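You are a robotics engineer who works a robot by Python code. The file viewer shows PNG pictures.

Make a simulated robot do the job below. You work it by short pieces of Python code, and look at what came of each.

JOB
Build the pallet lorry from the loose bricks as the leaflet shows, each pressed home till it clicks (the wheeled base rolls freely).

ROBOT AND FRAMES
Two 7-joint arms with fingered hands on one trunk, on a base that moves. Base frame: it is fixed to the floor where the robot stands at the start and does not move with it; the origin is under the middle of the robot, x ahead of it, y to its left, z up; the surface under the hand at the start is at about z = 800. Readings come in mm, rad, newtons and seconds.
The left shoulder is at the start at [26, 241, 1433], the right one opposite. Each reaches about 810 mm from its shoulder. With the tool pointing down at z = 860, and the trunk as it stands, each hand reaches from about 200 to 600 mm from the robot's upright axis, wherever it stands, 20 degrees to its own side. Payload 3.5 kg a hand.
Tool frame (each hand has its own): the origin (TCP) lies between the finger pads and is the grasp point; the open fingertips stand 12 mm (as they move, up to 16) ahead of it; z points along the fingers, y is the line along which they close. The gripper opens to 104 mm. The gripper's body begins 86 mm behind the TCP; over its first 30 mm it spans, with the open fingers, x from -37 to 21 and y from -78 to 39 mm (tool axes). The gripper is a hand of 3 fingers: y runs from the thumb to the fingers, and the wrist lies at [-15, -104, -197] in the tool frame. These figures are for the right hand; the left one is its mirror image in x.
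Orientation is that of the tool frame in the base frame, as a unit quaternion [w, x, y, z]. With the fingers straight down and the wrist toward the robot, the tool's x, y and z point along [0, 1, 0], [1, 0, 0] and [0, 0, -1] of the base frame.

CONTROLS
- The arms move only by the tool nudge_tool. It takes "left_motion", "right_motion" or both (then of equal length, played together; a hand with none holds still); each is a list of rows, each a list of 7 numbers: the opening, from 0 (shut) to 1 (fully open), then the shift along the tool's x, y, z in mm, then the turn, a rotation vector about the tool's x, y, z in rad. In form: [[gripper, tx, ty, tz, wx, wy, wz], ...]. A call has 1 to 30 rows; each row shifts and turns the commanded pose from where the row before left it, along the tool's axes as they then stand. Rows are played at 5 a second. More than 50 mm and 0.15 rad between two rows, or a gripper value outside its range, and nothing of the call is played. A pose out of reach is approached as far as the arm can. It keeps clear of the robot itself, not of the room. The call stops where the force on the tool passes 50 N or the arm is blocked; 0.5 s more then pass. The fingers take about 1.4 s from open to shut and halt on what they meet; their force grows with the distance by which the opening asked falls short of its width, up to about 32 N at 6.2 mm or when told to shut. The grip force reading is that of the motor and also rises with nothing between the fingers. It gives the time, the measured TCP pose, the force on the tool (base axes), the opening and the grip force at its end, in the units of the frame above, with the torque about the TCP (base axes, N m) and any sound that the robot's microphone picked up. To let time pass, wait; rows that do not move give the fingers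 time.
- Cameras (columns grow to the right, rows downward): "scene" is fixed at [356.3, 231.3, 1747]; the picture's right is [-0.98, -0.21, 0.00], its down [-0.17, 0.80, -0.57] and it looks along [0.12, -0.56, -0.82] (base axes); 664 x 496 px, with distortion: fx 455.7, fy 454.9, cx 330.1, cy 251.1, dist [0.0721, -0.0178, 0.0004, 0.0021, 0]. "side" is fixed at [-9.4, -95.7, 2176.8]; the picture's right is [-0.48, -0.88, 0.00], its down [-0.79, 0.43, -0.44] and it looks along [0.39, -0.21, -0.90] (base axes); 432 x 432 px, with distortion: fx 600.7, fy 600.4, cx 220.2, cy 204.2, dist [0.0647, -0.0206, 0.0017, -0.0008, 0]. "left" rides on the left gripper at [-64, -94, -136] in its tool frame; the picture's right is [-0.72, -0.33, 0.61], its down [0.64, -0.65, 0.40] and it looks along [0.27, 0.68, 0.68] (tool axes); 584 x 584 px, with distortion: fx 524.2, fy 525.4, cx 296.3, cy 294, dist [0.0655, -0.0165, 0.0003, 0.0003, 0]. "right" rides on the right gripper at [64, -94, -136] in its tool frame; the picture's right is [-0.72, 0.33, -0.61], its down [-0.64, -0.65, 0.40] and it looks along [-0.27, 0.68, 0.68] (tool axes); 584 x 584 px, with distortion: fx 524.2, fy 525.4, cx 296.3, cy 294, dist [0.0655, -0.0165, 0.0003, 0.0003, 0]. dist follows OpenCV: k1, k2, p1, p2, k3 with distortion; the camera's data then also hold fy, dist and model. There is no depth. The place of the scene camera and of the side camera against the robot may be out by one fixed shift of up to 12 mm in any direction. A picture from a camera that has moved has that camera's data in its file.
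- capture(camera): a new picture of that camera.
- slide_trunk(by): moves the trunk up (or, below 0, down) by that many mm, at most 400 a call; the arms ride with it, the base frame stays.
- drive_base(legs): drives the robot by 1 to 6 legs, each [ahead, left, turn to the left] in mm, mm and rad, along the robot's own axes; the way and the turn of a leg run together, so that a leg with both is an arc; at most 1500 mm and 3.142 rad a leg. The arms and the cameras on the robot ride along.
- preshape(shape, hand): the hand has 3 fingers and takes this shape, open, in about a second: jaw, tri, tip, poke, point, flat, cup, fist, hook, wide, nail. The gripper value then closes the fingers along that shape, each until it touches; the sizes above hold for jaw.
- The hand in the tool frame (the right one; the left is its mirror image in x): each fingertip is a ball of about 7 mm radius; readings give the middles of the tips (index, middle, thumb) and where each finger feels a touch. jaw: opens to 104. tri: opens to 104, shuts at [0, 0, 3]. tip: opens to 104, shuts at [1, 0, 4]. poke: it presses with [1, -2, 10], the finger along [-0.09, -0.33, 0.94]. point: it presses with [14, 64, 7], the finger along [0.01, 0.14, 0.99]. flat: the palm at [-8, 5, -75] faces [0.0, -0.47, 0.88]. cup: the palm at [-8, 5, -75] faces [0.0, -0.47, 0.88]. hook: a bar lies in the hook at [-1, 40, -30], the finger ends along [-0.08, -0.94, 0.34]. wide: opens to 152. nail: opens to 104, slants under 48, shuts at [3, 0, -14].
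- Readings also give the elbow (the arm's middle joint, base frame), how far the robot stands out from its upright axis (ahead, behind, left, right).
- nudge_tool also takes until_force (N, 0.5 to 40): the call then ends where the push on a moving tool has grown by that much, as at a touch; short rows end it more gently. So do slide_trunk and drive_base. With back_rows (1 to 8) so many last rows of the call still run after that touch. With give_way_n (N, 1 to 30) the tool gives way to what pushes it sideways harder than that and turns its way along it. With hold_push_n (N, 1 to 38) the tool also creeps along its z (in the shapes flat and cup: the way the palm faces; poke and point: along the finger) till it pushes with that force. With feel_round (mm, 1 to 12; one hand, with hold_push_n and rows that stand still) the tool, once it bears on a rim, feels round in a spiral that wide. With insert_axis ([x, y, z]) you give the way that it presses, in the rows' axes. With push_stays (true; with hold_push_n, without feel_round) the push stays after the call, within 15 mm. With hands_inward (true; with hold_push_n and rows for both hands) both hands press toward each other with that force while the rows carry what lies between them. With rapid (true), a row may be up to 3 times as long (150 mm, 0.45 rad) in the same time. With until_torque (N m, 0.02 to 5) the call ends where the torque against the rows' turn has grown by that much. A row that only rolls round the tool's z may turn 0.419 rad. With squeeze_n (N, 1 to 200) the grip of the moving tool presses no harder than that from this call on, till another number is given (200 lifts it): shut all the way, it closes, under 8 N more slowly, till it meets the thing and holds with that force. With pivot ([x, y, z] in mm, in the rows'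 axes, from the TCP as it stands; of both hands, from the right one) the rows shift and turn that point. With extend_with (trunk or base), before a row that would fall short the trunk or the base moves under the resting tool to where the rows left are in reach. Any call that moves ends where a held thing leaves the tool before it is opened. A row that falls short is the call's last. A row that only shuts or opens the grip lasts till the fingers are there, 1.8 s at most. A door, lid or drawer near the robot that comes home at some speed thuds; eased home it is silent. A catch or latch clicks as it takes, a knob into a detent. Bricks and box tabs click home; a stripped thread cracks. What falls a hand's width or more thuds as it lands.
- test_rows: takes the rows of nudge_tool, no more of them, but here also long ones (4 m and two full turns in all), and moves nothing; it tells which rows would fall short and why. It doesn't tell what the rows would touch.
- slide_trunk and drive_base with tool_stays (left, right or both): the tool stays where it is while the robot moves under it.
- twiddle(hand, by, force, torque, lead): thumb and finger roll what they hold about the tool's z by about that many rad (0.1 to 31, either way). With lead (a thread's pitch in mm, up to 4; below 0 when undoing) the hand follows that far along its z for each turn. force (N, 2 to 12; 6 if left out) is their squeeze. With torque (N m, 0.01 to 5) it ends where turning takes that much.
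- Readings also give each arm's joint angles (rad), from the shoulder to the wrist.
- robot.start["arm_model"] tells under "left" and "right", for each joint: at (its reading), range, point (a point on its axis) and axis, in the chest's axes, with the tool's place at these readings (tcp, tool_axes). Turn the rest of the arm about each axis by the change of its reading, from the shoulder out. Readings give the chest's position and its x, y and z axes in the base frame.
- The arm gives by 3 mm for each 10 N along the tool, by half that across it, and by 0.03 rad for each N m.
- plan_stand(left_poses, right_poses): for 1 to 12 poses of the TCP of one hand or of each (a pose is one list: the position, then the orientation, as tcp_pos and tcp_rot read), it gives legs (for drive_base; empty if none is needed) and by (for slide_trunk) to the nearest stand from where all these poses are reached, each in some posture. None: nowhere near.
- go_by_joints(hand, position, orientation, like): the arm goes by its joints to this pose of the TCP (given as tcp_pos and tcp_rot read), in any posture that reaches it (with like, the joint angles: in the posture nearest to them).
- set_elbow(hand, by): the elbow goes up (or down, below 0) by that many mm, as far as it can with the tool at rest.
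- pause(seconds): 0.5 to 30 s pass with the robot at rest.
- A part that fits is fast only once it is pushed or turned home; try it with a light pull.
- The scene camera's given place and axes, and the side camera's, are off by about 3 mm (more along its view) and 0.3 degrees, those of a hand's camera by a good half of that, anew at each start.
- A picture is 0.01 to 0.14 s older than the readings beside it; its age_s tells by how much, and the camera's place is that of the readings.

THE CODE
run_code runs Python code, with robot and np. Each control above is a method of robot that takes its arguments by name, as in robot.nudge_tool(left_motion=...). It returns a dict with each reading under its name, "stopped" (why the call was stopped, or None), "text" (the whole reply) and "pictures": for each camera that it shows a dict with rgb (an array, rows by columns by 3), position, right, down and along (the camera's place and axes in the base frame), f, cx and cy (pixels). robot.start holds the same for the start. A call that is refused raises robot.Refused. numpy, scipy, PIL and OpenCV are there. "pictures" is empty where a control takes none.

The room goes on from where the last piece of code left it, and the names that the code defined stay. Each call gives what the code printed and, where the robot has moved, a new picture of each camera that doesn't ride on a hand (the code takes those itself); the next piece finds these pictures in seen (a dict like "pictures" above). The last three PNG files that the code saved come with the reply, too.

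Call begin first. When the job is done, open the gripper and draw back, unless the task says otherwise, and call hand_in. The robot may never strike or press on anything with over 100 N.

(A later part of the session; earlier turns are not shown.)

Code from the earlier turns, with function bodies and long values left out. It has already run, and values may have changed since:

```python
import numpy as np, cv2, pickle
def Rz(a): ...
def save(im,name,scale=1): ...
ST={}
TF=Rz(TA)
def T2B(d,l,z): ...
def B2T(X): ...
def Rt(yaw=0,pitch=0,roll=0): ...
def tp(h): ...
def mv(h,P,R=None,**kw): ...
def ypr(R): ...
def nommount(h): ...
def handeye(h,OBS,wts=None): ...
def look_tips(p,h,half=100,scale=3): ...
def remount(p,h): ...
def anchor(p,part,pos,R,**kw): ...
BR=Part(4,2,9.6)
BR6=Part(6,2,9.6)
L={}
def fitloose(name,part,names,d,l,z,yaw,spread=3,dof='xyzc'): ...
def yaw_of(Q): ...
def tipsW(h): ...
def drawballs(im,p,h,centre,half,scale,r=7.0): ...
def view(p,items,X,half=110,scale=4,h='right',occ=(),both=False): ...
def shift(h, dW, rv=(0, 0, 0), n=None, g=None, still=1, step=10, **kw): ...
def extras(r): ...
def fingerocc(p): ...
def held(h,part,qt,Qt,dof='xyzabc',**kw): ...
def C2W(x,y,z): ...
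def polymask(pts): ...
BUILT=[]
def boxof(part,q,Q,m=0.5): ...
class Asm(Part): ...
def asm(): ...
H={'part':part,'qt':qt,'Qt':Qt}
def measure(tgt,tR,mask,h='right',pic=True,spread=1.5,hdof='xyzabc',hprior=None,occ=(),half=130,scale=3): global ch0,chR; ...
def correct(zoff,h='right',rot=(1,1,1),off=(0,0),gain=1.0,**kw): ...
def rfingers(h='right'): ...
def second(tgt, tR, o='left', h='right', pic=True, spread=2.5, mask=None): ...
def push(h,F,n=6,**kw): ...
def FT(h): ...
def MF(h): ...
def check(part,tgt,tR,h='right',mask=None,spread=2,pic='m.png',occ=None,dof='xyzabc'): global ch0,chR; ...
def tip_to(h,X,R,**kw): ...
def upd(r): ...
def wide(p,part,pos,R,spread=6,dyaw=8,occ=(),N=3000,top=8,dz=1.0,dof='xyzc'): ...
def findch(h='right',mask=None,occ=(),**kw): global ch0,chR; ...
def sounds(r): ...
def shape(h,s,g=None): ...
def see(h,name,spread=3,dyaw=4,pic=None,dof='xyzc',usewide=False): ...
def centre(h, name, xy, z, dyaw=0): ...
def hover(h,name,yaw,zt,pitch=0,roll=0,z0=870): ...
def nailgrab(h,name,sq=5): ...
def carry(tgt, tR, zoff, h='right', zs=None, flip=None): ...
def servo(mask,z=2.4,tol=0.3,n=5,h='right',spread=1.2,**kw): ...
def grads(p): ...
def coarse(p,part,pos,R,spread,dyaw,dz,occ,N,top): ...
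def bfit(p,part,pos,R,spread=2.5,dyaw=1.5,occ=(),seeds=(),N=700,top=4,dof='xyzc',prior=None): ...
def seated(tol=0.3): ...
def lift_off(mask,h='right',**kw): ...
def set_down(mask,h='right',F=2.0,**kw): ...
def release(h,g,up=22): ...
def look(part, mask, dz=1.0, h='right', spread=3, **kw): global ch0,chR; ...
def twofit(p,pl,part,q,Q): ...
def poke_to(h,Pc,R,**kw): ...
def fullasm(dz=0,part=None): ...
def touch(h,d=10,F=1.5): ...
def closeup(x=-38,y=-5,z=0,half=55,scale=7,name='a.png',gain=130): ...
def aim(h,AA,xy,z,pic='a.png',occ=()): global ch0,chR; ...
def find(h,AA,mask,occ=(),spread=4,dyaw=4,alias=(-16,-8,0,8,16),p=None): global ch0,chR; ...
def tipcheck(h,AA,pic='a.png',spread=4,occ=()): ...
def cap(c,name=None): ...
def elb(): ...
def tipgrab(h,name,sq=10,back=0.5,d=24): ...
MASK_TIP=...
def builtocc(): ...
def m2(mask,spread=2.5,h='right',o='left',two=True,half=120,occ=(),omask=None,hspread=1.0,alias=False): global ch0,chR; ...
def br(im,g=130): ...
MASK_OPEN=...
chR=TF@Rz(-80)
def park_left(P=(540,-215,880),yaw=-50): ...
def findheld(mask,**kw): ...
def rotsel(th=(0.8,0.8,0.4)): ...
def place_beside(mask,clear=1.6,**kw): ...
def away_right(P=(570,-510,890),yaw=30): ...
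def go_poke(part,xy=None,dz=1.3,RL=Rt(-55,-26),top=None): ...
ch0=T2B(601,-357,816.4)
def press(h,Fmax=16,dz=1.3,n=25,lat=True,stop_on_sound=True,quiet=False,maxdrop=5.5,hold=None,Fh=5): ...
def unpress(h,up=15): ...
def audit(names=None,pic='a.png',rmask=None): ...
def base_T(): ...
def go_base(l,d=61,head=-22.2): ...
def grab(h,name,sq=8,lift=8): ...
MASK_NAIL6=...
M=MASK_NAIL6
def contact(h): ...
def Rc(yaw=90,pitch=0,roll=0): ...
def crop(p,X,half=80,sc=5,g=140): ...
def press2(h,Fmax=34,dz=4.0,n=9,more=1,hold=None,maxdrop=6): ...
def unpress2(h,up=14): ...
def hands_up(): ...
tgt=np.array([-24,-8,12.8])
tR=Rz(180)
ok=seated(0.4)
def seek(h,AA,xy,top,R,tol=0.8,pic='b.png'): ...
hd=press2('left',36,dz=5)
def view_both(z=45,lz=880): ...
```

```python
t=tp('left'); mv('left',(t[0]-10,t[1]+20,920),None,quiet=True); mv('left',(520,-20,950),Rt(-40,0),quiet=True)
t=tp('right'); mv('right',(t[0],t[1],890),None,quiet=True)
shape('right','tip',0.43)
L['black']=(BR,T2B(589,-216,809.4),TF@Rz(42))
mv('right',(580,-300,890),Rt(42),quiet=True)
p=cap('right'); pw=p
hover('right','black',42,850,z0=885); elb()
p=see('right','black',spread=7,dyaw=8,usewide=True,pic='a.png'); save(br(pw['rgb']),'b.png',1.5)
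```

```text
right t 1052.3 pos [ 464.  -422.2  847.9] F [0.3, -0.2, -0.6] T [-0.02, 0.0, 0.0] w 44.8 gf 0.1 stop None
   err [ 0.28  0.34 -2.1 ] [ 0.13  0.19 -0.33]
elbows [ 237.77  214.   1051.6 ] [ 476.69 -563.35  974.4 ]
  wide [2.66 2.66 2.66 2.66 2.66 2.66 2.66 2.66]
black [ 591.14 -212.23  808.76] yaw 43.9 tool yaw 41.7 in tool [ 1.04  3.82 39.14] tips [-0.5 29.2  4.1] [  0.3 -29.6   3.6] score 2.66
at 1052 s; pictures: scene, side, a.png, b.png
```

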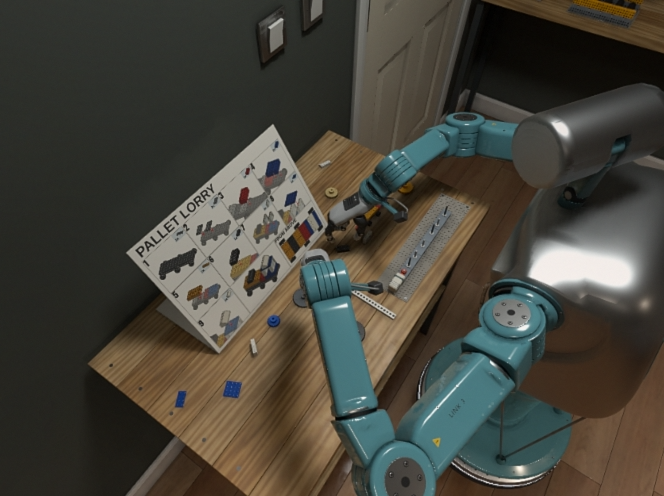

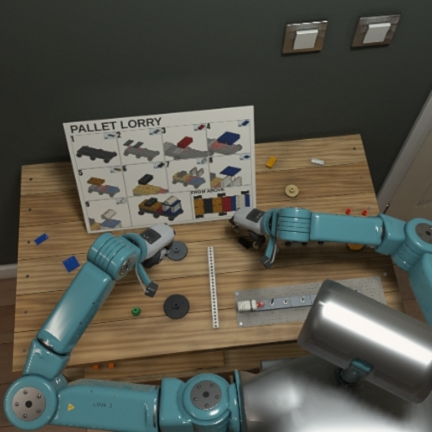

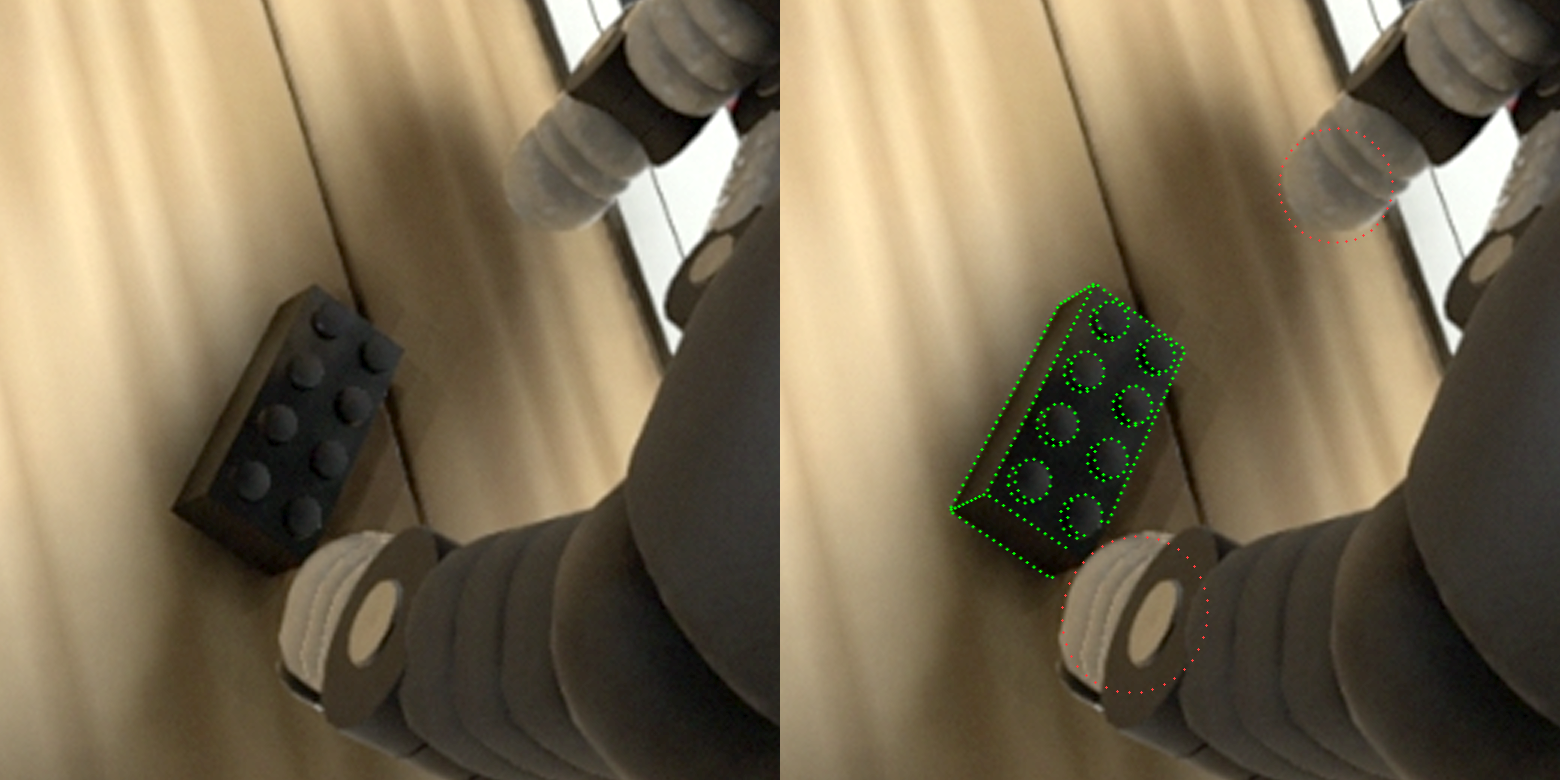

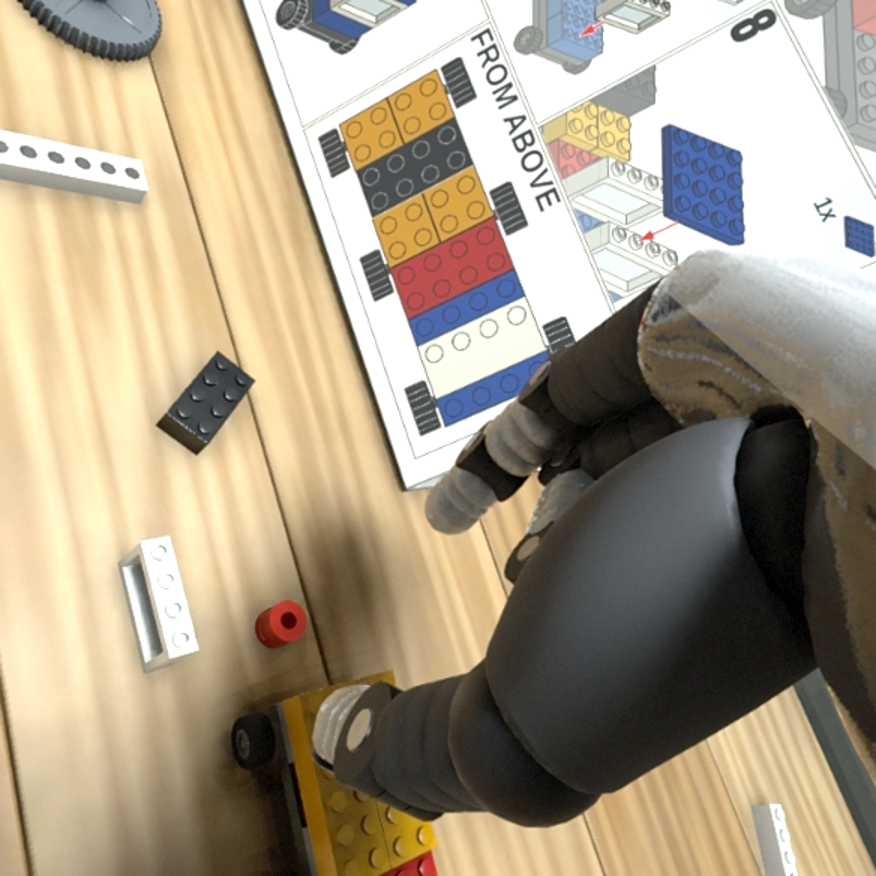

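```python
centre('right','black',(0,-0.7),18); see('right','black',spread=2); centre('right','black',(0,-0.7),16)
tipgrab('right','black')
```

```text
black [ 590.44 -213.3   809.26] yaw 44.0 tool yaw 43.8 in tool [ 0.93 -0.55 18.45] tips [-0.5 29.2  4.1] [  0.3 -29.6   3.6] score 2.6
touch right [ 590.71 -213.1   812.4 ] [[2.9, 31.6, 11.7], None, None] [] stopped
black [ 590.06 -213.5   810.26] yaw 44.0 tool yaw 44.2 in tool [-0.01 -0.27  2.24] tips [-0.8 28.4  3.1] [  0.3 -29.6   3.6] score 2.42
right t 1060.6 pos [ 466.  -420.4  812.6] F [0.9, -0.1, 0.6] T [0.0, 0.0, 0.0] w 26.7 gf 9.4 stop None
[[-0.6, 16.5, 5.1], None, [0.3, -15.8, 2.6]] [[-0.4, 21.1, 4.5], [-9.1, -4.0, -51.8], [0.0, -21.1, 3.1]] []
held in tool [-0.35  0.76  2.21] world ypr [43.7   0.58 -0.42] tool ypr [44.22  0.1  -0.06]
right t 1061.6 pos [ 466.3 -421.   837.1] F [1.0, -0.3, -0.2] T [0.0, -0.04, 0.0] w 26.0 gf 10.1 stop None
[[0.7, 15.8, 3.4], None, [-0.2, -14.9, 3.1]] []
held in tool [-0.67  1.64  3.39] world ypr [44.45 -0.32 -0.07] tool ypr [44.22  0.19 -0.13]
at 1062 s; pictures: scene, side, a.png, b.png
```

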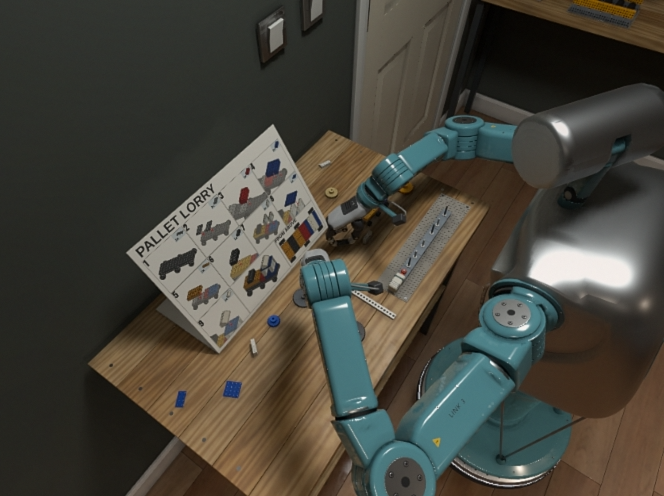

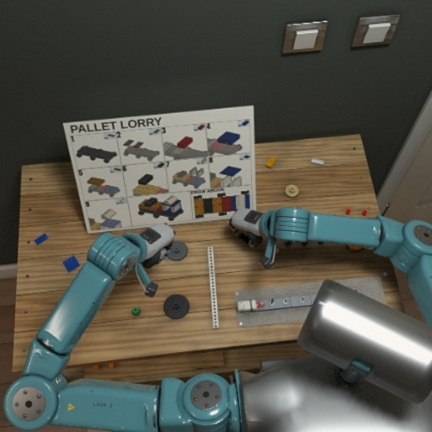

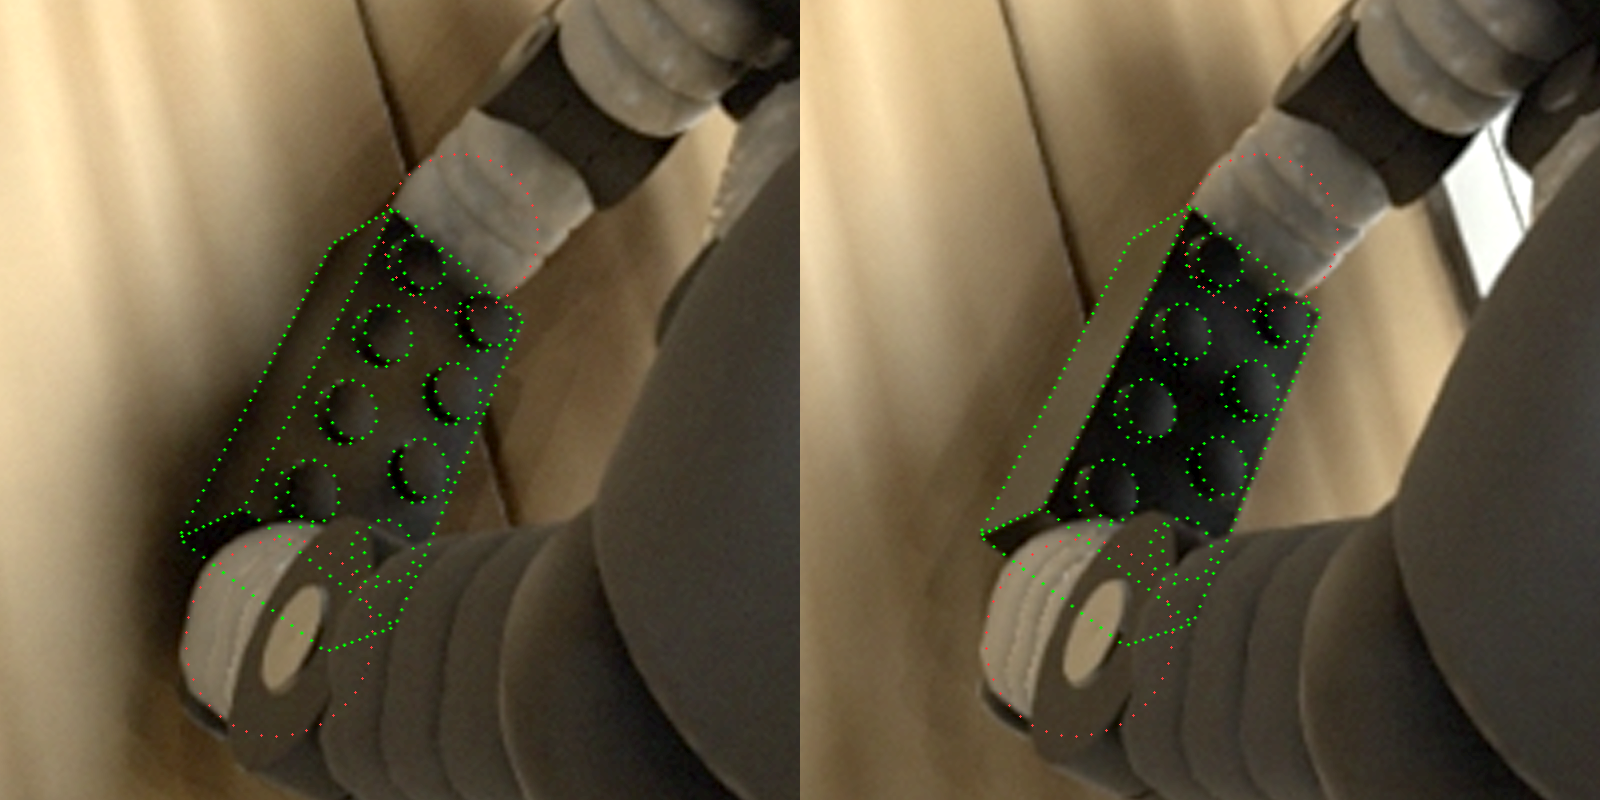

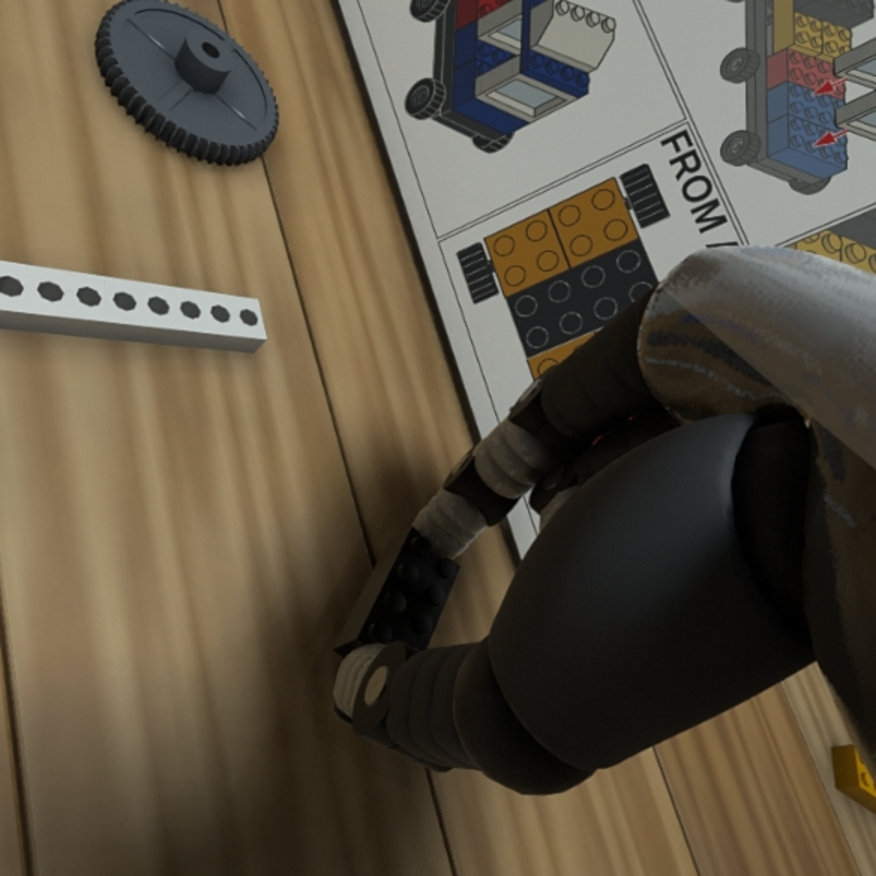

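```python
H['qt']=np.array([-0.4,1.0,2.6])
tgt=np.array([-24,0,22.4]); tR=Rz(90); M=MASK_TIP
carry(tgt,tR,9,zs=870); elb()
mv('left',(535,-205,890),Rt(-50),quiet=True); H.pop('lrel',None)
findheld(M); m2(M,hspread=1.5)
correct(4); m2(M)
```

```text
hand ypr [-2.79  0.51 -0.06]
right t 1065.7 pos [ 423.2 -533.   849.7] F [-0.1, -0.6, -0.1] T [-0.04, -0.01, 0.0] w 26.0 gf 10.4 stop None
elbows [ 237.77  214.   1051.6 ] [ 472.57 -616.23  990.8 ]
  find [(-16, 2.24), (-8, 2.72), (0, 3.59), (8, 2.57), (16, 2.73)]
chassis T [ 593.51 -359.09  815.68] ypr [-92.71   0.     0.  ]
ERR [-1.11 -0.22  8.44] rot [-0.33 -0.17  0.52] | in tool [-0.59  1.51  3.28] | chassis [ 593.51 -359.09  815.67] -92.72 sc 2.6 3.4
ERR2 [-1.25 -0.5   8.79] rot [-0.96  0.3   0.21] off [ 1.91 -1.36  2.55] sc 3.1 2.7
ERR [0.47 1.45 3.04] rot [ 0.43 -0.9   0.03] | in tool [-0.61  1.57  3.33] | chassis [ 594.59 -359.82  816.86] -92.67 sc 2.6 3.5
ERR2 [-0.01  0.64  4.07] rot [-0.75 -0.14 -0.47] off [ 1.08 -0.21  1.52] sc 3.2 2.6
at 1068 s; pictures: scene, side, m.png
```

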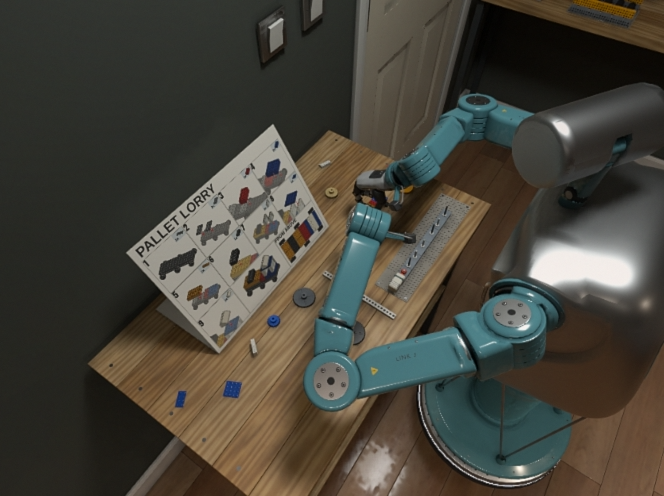

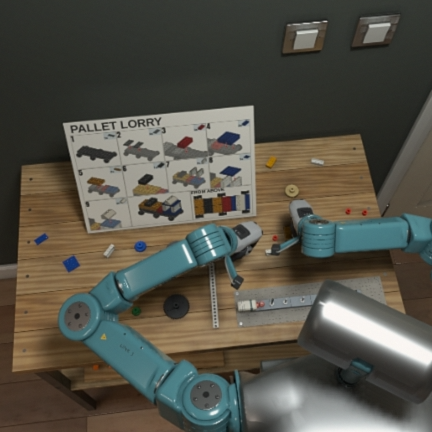

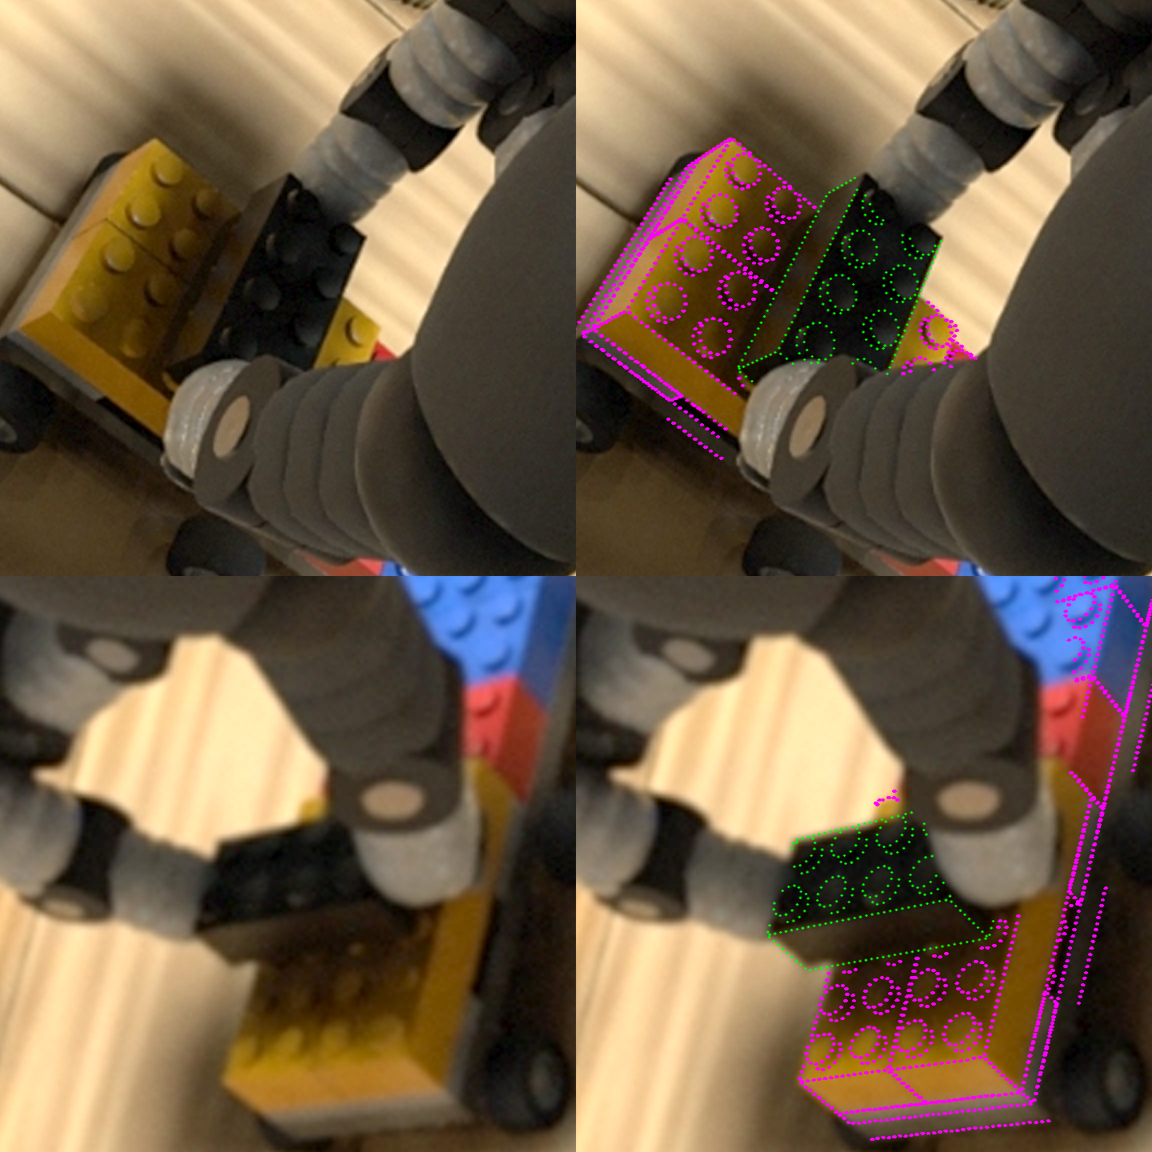

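```python
H['rv'][:2]=0; H['rv'][2]*=0.4
correct(2.7); m2(M)
H['rv'][:]=0
if np.abs(H['e'][:2]).max()>0.5: correct(2.6); m2(M); H['rv'][:]=0
set_down(M,F=2); print('seated',seated(0.35))
```

```text
ERR [-0.1  -0.44  1.33] rot [ 0.39 -1.    0.09] | in tool [-0.53  1.42  3.13] | chassis [ 594.25 -359.6   816.66] -92.71 sc 2.5 3.5
ERR2 [-0.3  -0.83  1.78] rot [-0.34 -0.53 -0.22] off [ 1.32 -0.67  1.66] sc 3.2 2.4
ERR [0.37 1.16 1.97] rot [ 0.28 -1.09  0.01] | in tool [-0.61  1.57  3.34] | chassis [ 594.16 -358.94  816.22] -92.66 sc 2.4 3.4
ERR2 [-0.2   0.26  3.21] rot [-0.99 -0.08 -0.62] off [ 1.21 -1.28  2.01] sc 3.3 2.6
down [0.34 0.13 1.31] []
ERR [0.41 0.83 0.33] rot [-0.18 -0.23  0.15] | in tool [-0.58  1.54  2.83] | chassis [ 594.18 -359.71  816.97] -92.83 sc 2.3 3.5
ERR2 [0.14 0.38 0.9 ] rot [-0.64  0.44 -0.12] off [ 1.67 -0.52  1.22] sc 3.3 2.4
seated False
at 1070 s; pictures: scene, side, m.png
```

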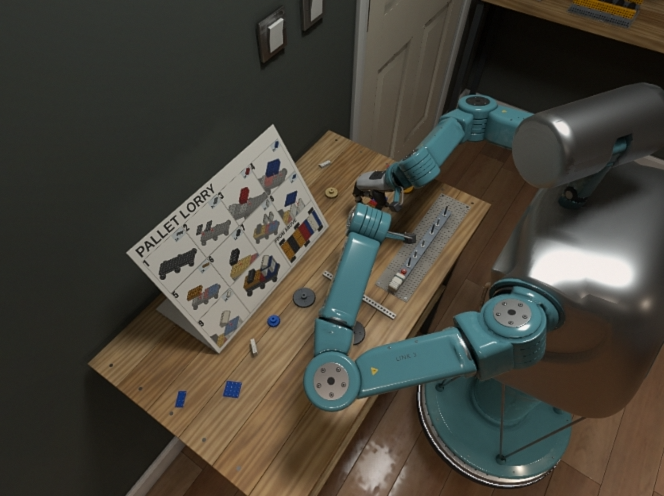

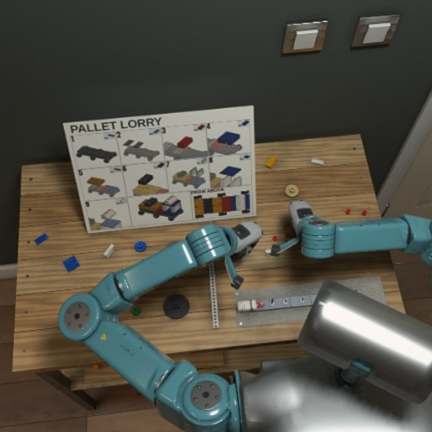

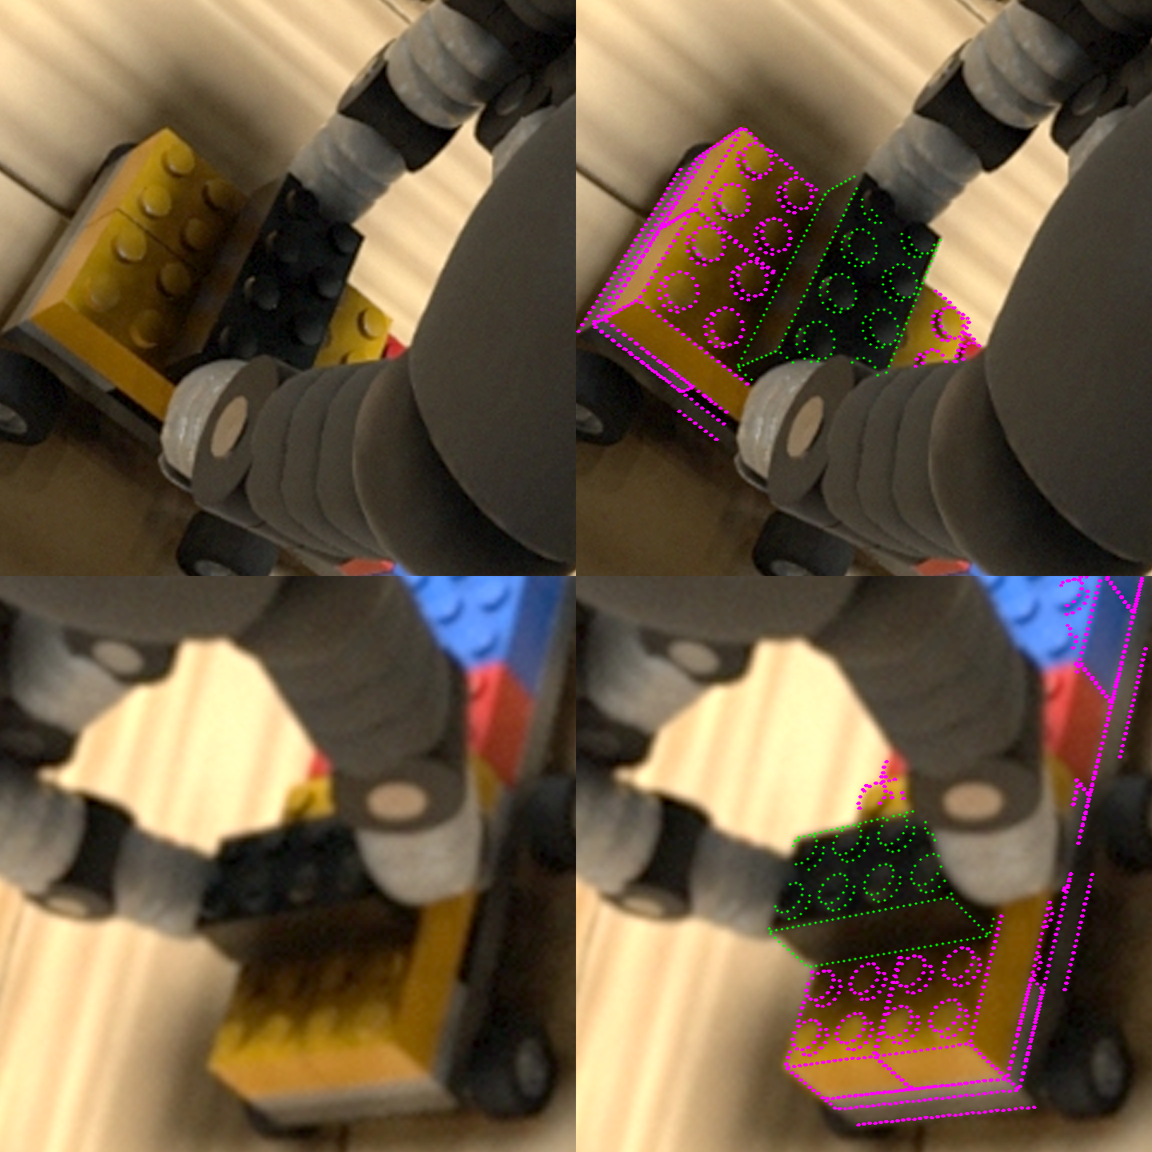

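```python
shift('right',[0,0,-1.2],n=2,still=3); print(MF('right'))
release('right',0.43,up=22)
look(BR,MASK_OPEN,dz=1.2); print('seated',seated(0.4))
```

```text
[-0.16  0.07  4.44]
eased [-0.2  -0.12  0.86]
[] None
[]
ERR [0.44 0.79 0.18] rot [-0.33 -0.31  0.1 ] | in tool [-0.37  1.07 24.75] | chassis [ 593.44 -359.54  816.28] -92.86 sc 2.7 3.5
ERR2 [0.29 0.55 0.56] rot [-0.69 -0.09 -0.03] off [ 1.81 -1.72  2.14] sc 3.2 2.6
seated False
at 1075 s; pictures: scene, side, m.png
```

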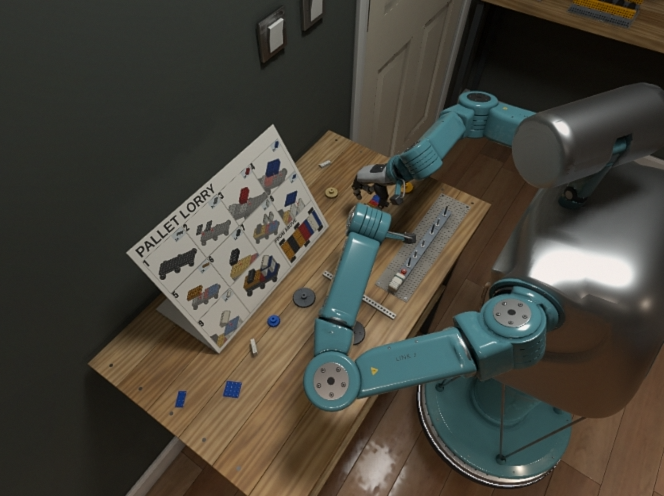

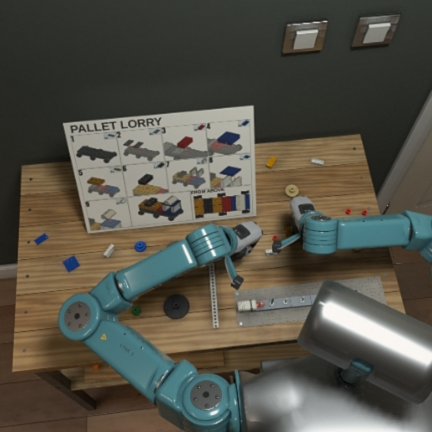

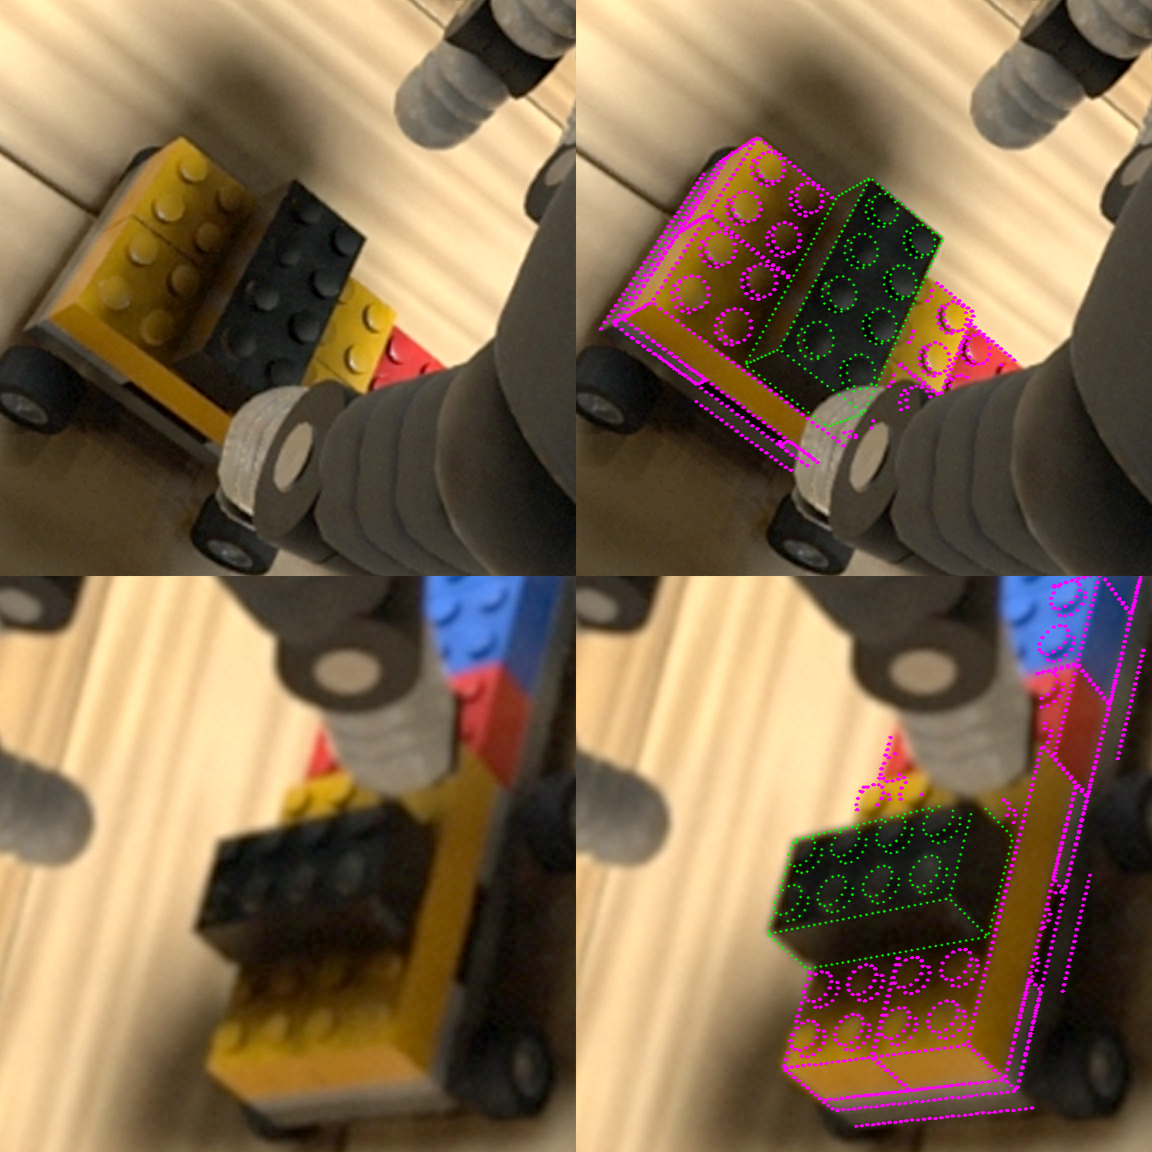

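```python
shift('right',[0,0,20],step=10); away_right((570,-520,890),50)
seek('left',fullasm(1.3,BR),(-26.5,-1.3),22.4+1.3,Rc(8,-31,-6))
```

```text
elbows [413.45  47.11 906.6 ] [ 346.04 -823.6  1022.8 ]
  find [(-16, 2.98), (-8, 3.02), (0, 4.21), (8, 4.2), (16, 3.34)]
chassis T [ 593.95 -360.24  817.76] ypr [-93.23   0.     0.  ]
left tip in chassis [-26.64  -2.62  41.49] reading [-26.34  -3.08  41.69]
touch left [ 596.47 -330.96  848.7 ] [[-3.0, -3.6, 6.8], None, None] [] stopped
left tip [-27.93  -1.13  29.04] contact [-28.62  -2.79  24.93]
at 1086 s; pictures: scene, side, b.png
```

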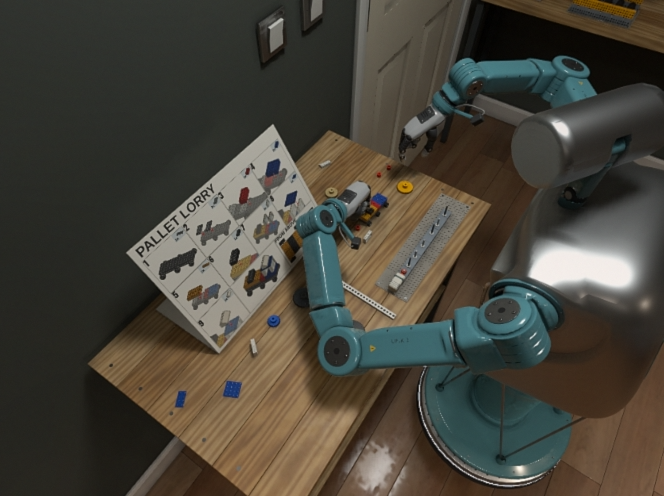

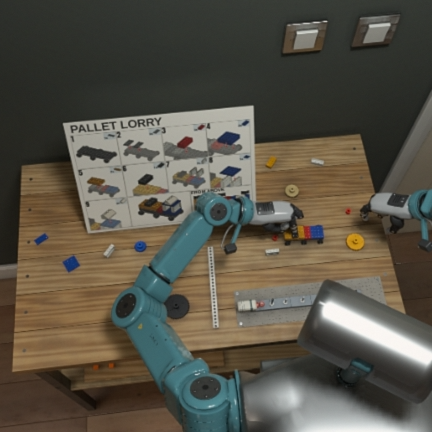

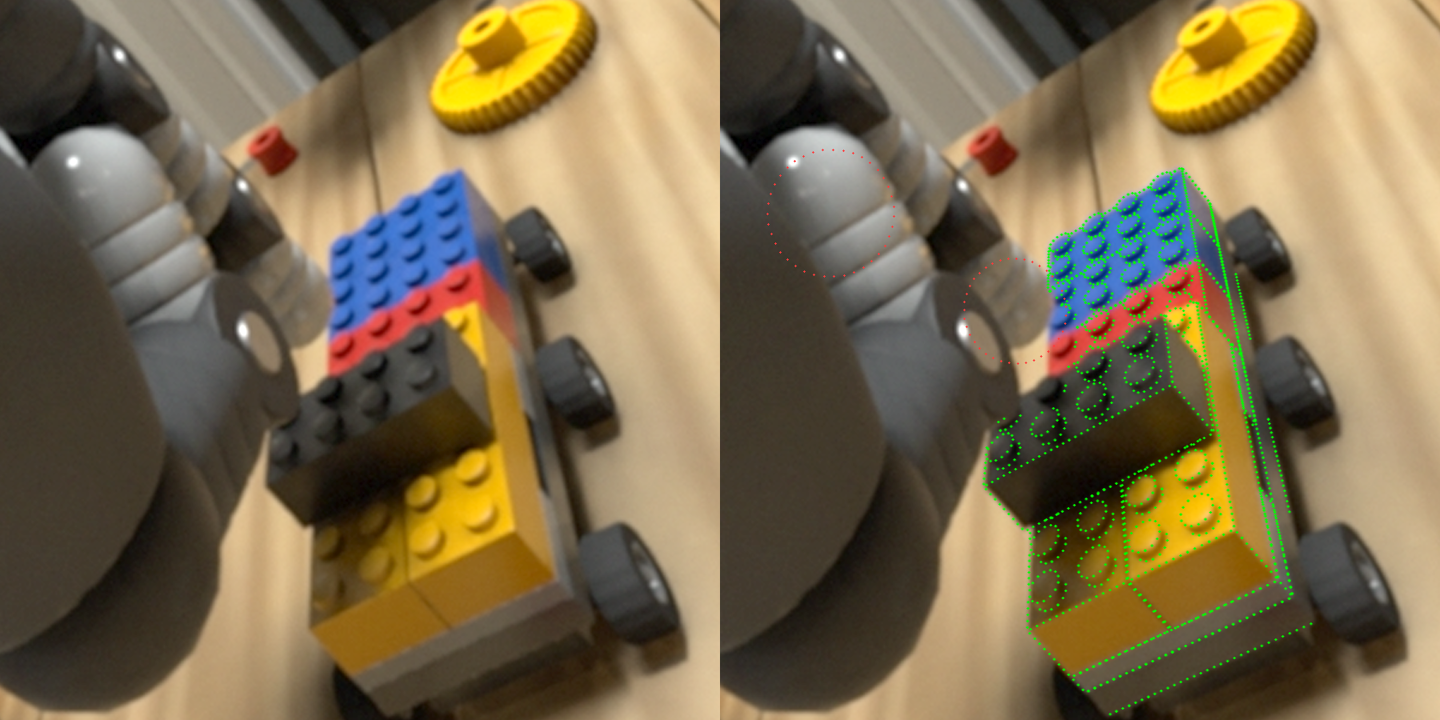

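```python
shift('left',[0,0,6],step=4); upd(robot.set_elbow(hand='left',by=40)); elb()
def reaim(h,xy,z):
    for i in range(4):
        tip=chR.T@(tipsW(h)[0]-ch0); e=np.array([xy[0],xy[1],z])-tip
        if np.abs(e[:2]).max()<0.55: break
        shift(h,chR@e,n=3,still=2)
    touch(h); contact(h)
tipcheck('left',fullasm(1.3,BR),pic=None)
reaim('left',(-26.2,-1.0),32.5)
tip=chR.T@(tipsW('left')[0]-ch0)
if abs(tip[0]+26.2)<1.1:
    shift('left',[0,0,-2],n=2,still=1)
    shift('left',chR@np.array([15,0,0]),step=2.5,still=2); ch0=C2W(15,0,0); print(MF('left')); contact('left')
    hd=press2('left',36,dz=5); unpress2('left',20); print(hd)
    BUILT.append(('black',BR,tgt.copy(),tR.copy())); A=asm()
    view_both(55,890); audit()
```

```text
elbows [423.18  63.5  941.6 ] [ 343.25 -819.67 1022.8 ]
  find [(-16, 2.79), (-8, 2.87), (0, 4.0), (8, 3.35), (16, 3.19)]
chassis T [ 592.64 -357.    819.33] ypr [-93.05   0.     0.  ]
left tip in chassis [-24.01  -0.86  34.22] reading [-24.07  -0.99  33.96]
touch left [ 595.91 -328.81  849.4 ] [[-2.5, -3.3, 7.8], None, None] [] stopped
left tip [-26.02  -0.01  31.19] contact [-26.84  -1.4   24.89]
[0.66 0.11 4.84]
left tip [-29.85  -3.11  30.02] contact [-26.03   0.68  23.77]
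 t 1096.1 F [-0.04 -0.71 11.75] tip [-31.73  -2.61  29.15] tool [-2.4, -4.5, 1.1] contact-tip [ 3.62 -0.21 -5.87] []  
SLIP?
off left [ 594.  -344.5  869.5] [ 0.58 -0.09 -0.3 ] []
[]
  find [(-16, 4.55), (-8, 4.55), (0, 3.42), (8, 3.43), (16, 3.11)]
chassis T [ 593.16 -359.56  816.47] ypr [-92.68   0.     0.  ]
grey1 [-0.13  0.23 -0.12] [ 0.84 -0.08  0.16]
grey2 [-0.09  0.06  0.21] [1.62 1.09 1.05]
red [-0.07  0.04 -0.  ] [ 0.03 -0.69  0.1 ]
blue1 [-0.04  0.03  0.02] [ 0.04 -0.07 -0.43]
blue2 [-0.02 -0.01  0.04] [-0.05 -0.58  0.16]
or1 [0.   0.02 0.02] [-0.31  0.24  0.4 ]
or2 [ 0.04  0.08 -0.05] [-0.22 -0.04 -0.06]
black [0.59 0.12 0.81] [1.02 4.98 0.24]
at 1102 s; pictures: scene, side, a.png
```

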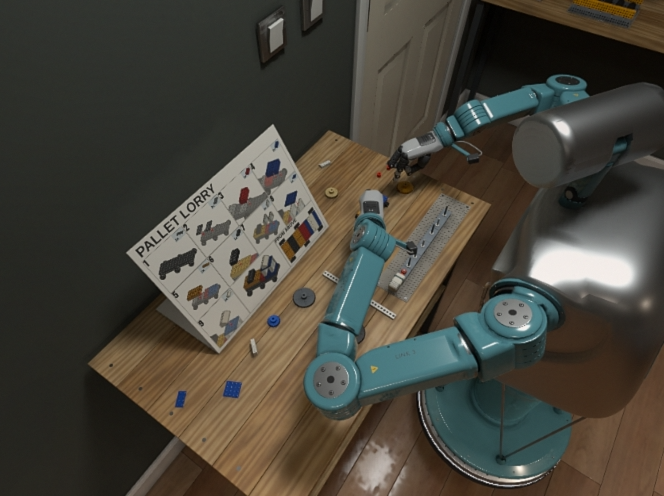

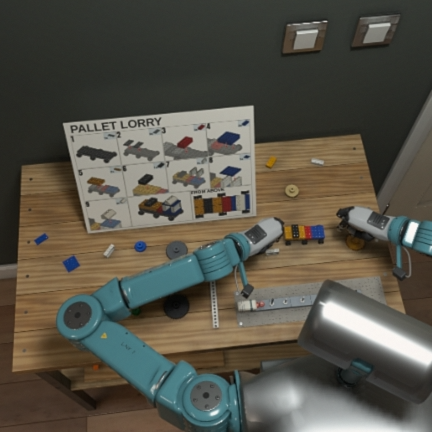

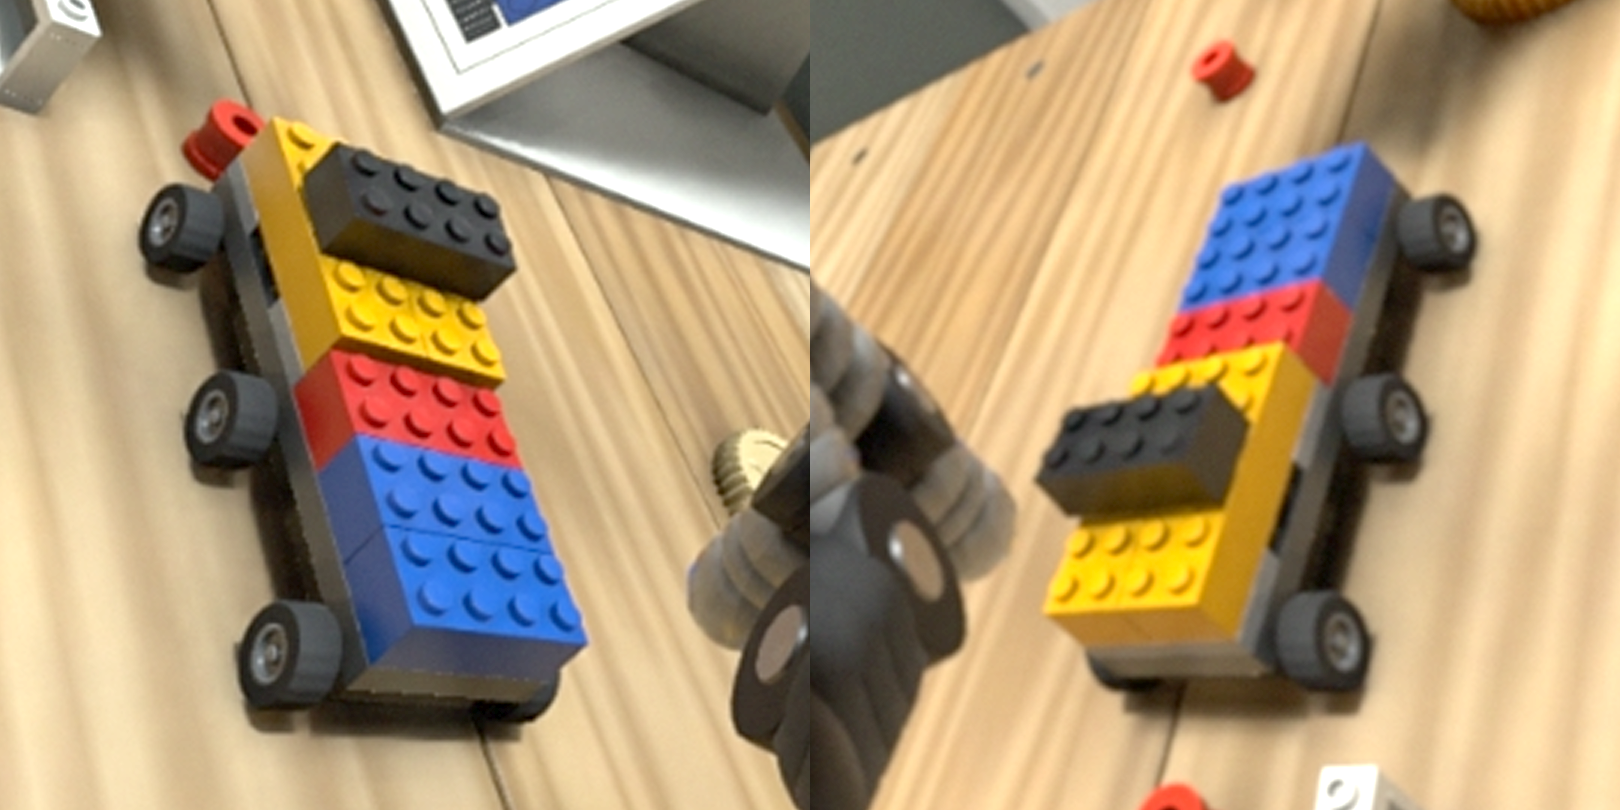

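```python
away_right((570,-520,890),50)
RL=Rc(15,-26,-4)
poke_to('left',(-60,2,45),RL,quiet=True); poke_to('left',(-60,2,10),RL,step=8,quiet=True); elb(); print(MF('left'),ST.get('left_touch'))
shift('left',chR@np.array([24,0,0]),step=1.5,still=2); print(MF('left'),ST.get('left_touch'))
shift('left',chR@np.array([-8,0,0]),step=4,still=0); shift('left',[0,0,40],step=10)
ch0=C2W(18,0,0)
mv('left',(540,-200,895),Rt(-50,-10),quiet=True)
seek('right',A,(-24.3,-0.8),22.4+0.8,Rc(175,-31,6))
```

```text
elbows [407.48  94.03 965.6 ] [ 345.5  -823.07 1025.5 ]
[ 0.46  0.73 -0.3 ] None
[ 0.23 -0.13 -0.04] None
elbows [ 348.5   171.06 1055.7 ] [ 401.89 -736.55  929.4 ]
  find [(-16, 3.49), (-8, 3.5), (0, 4.36), (8, 3.29), (16, 3.17)]
chassis T [ 594.15 -378.47  817.1 ] ypr [-92.63   0.     0.  ]
right tip in chassis [-24.27  -2.38  41.25] reading [-25.42  -2.47  42.07]
touch right [ 597.75 -357.12  848.6 ] [[0.1, -3.4, 6.9], None, None] [] stopped
right tip [-20.51  -1.    29.3 ] contact [-22.13   1.83  24.57]
at 1123 s; pictures: scene, side, b.png
```

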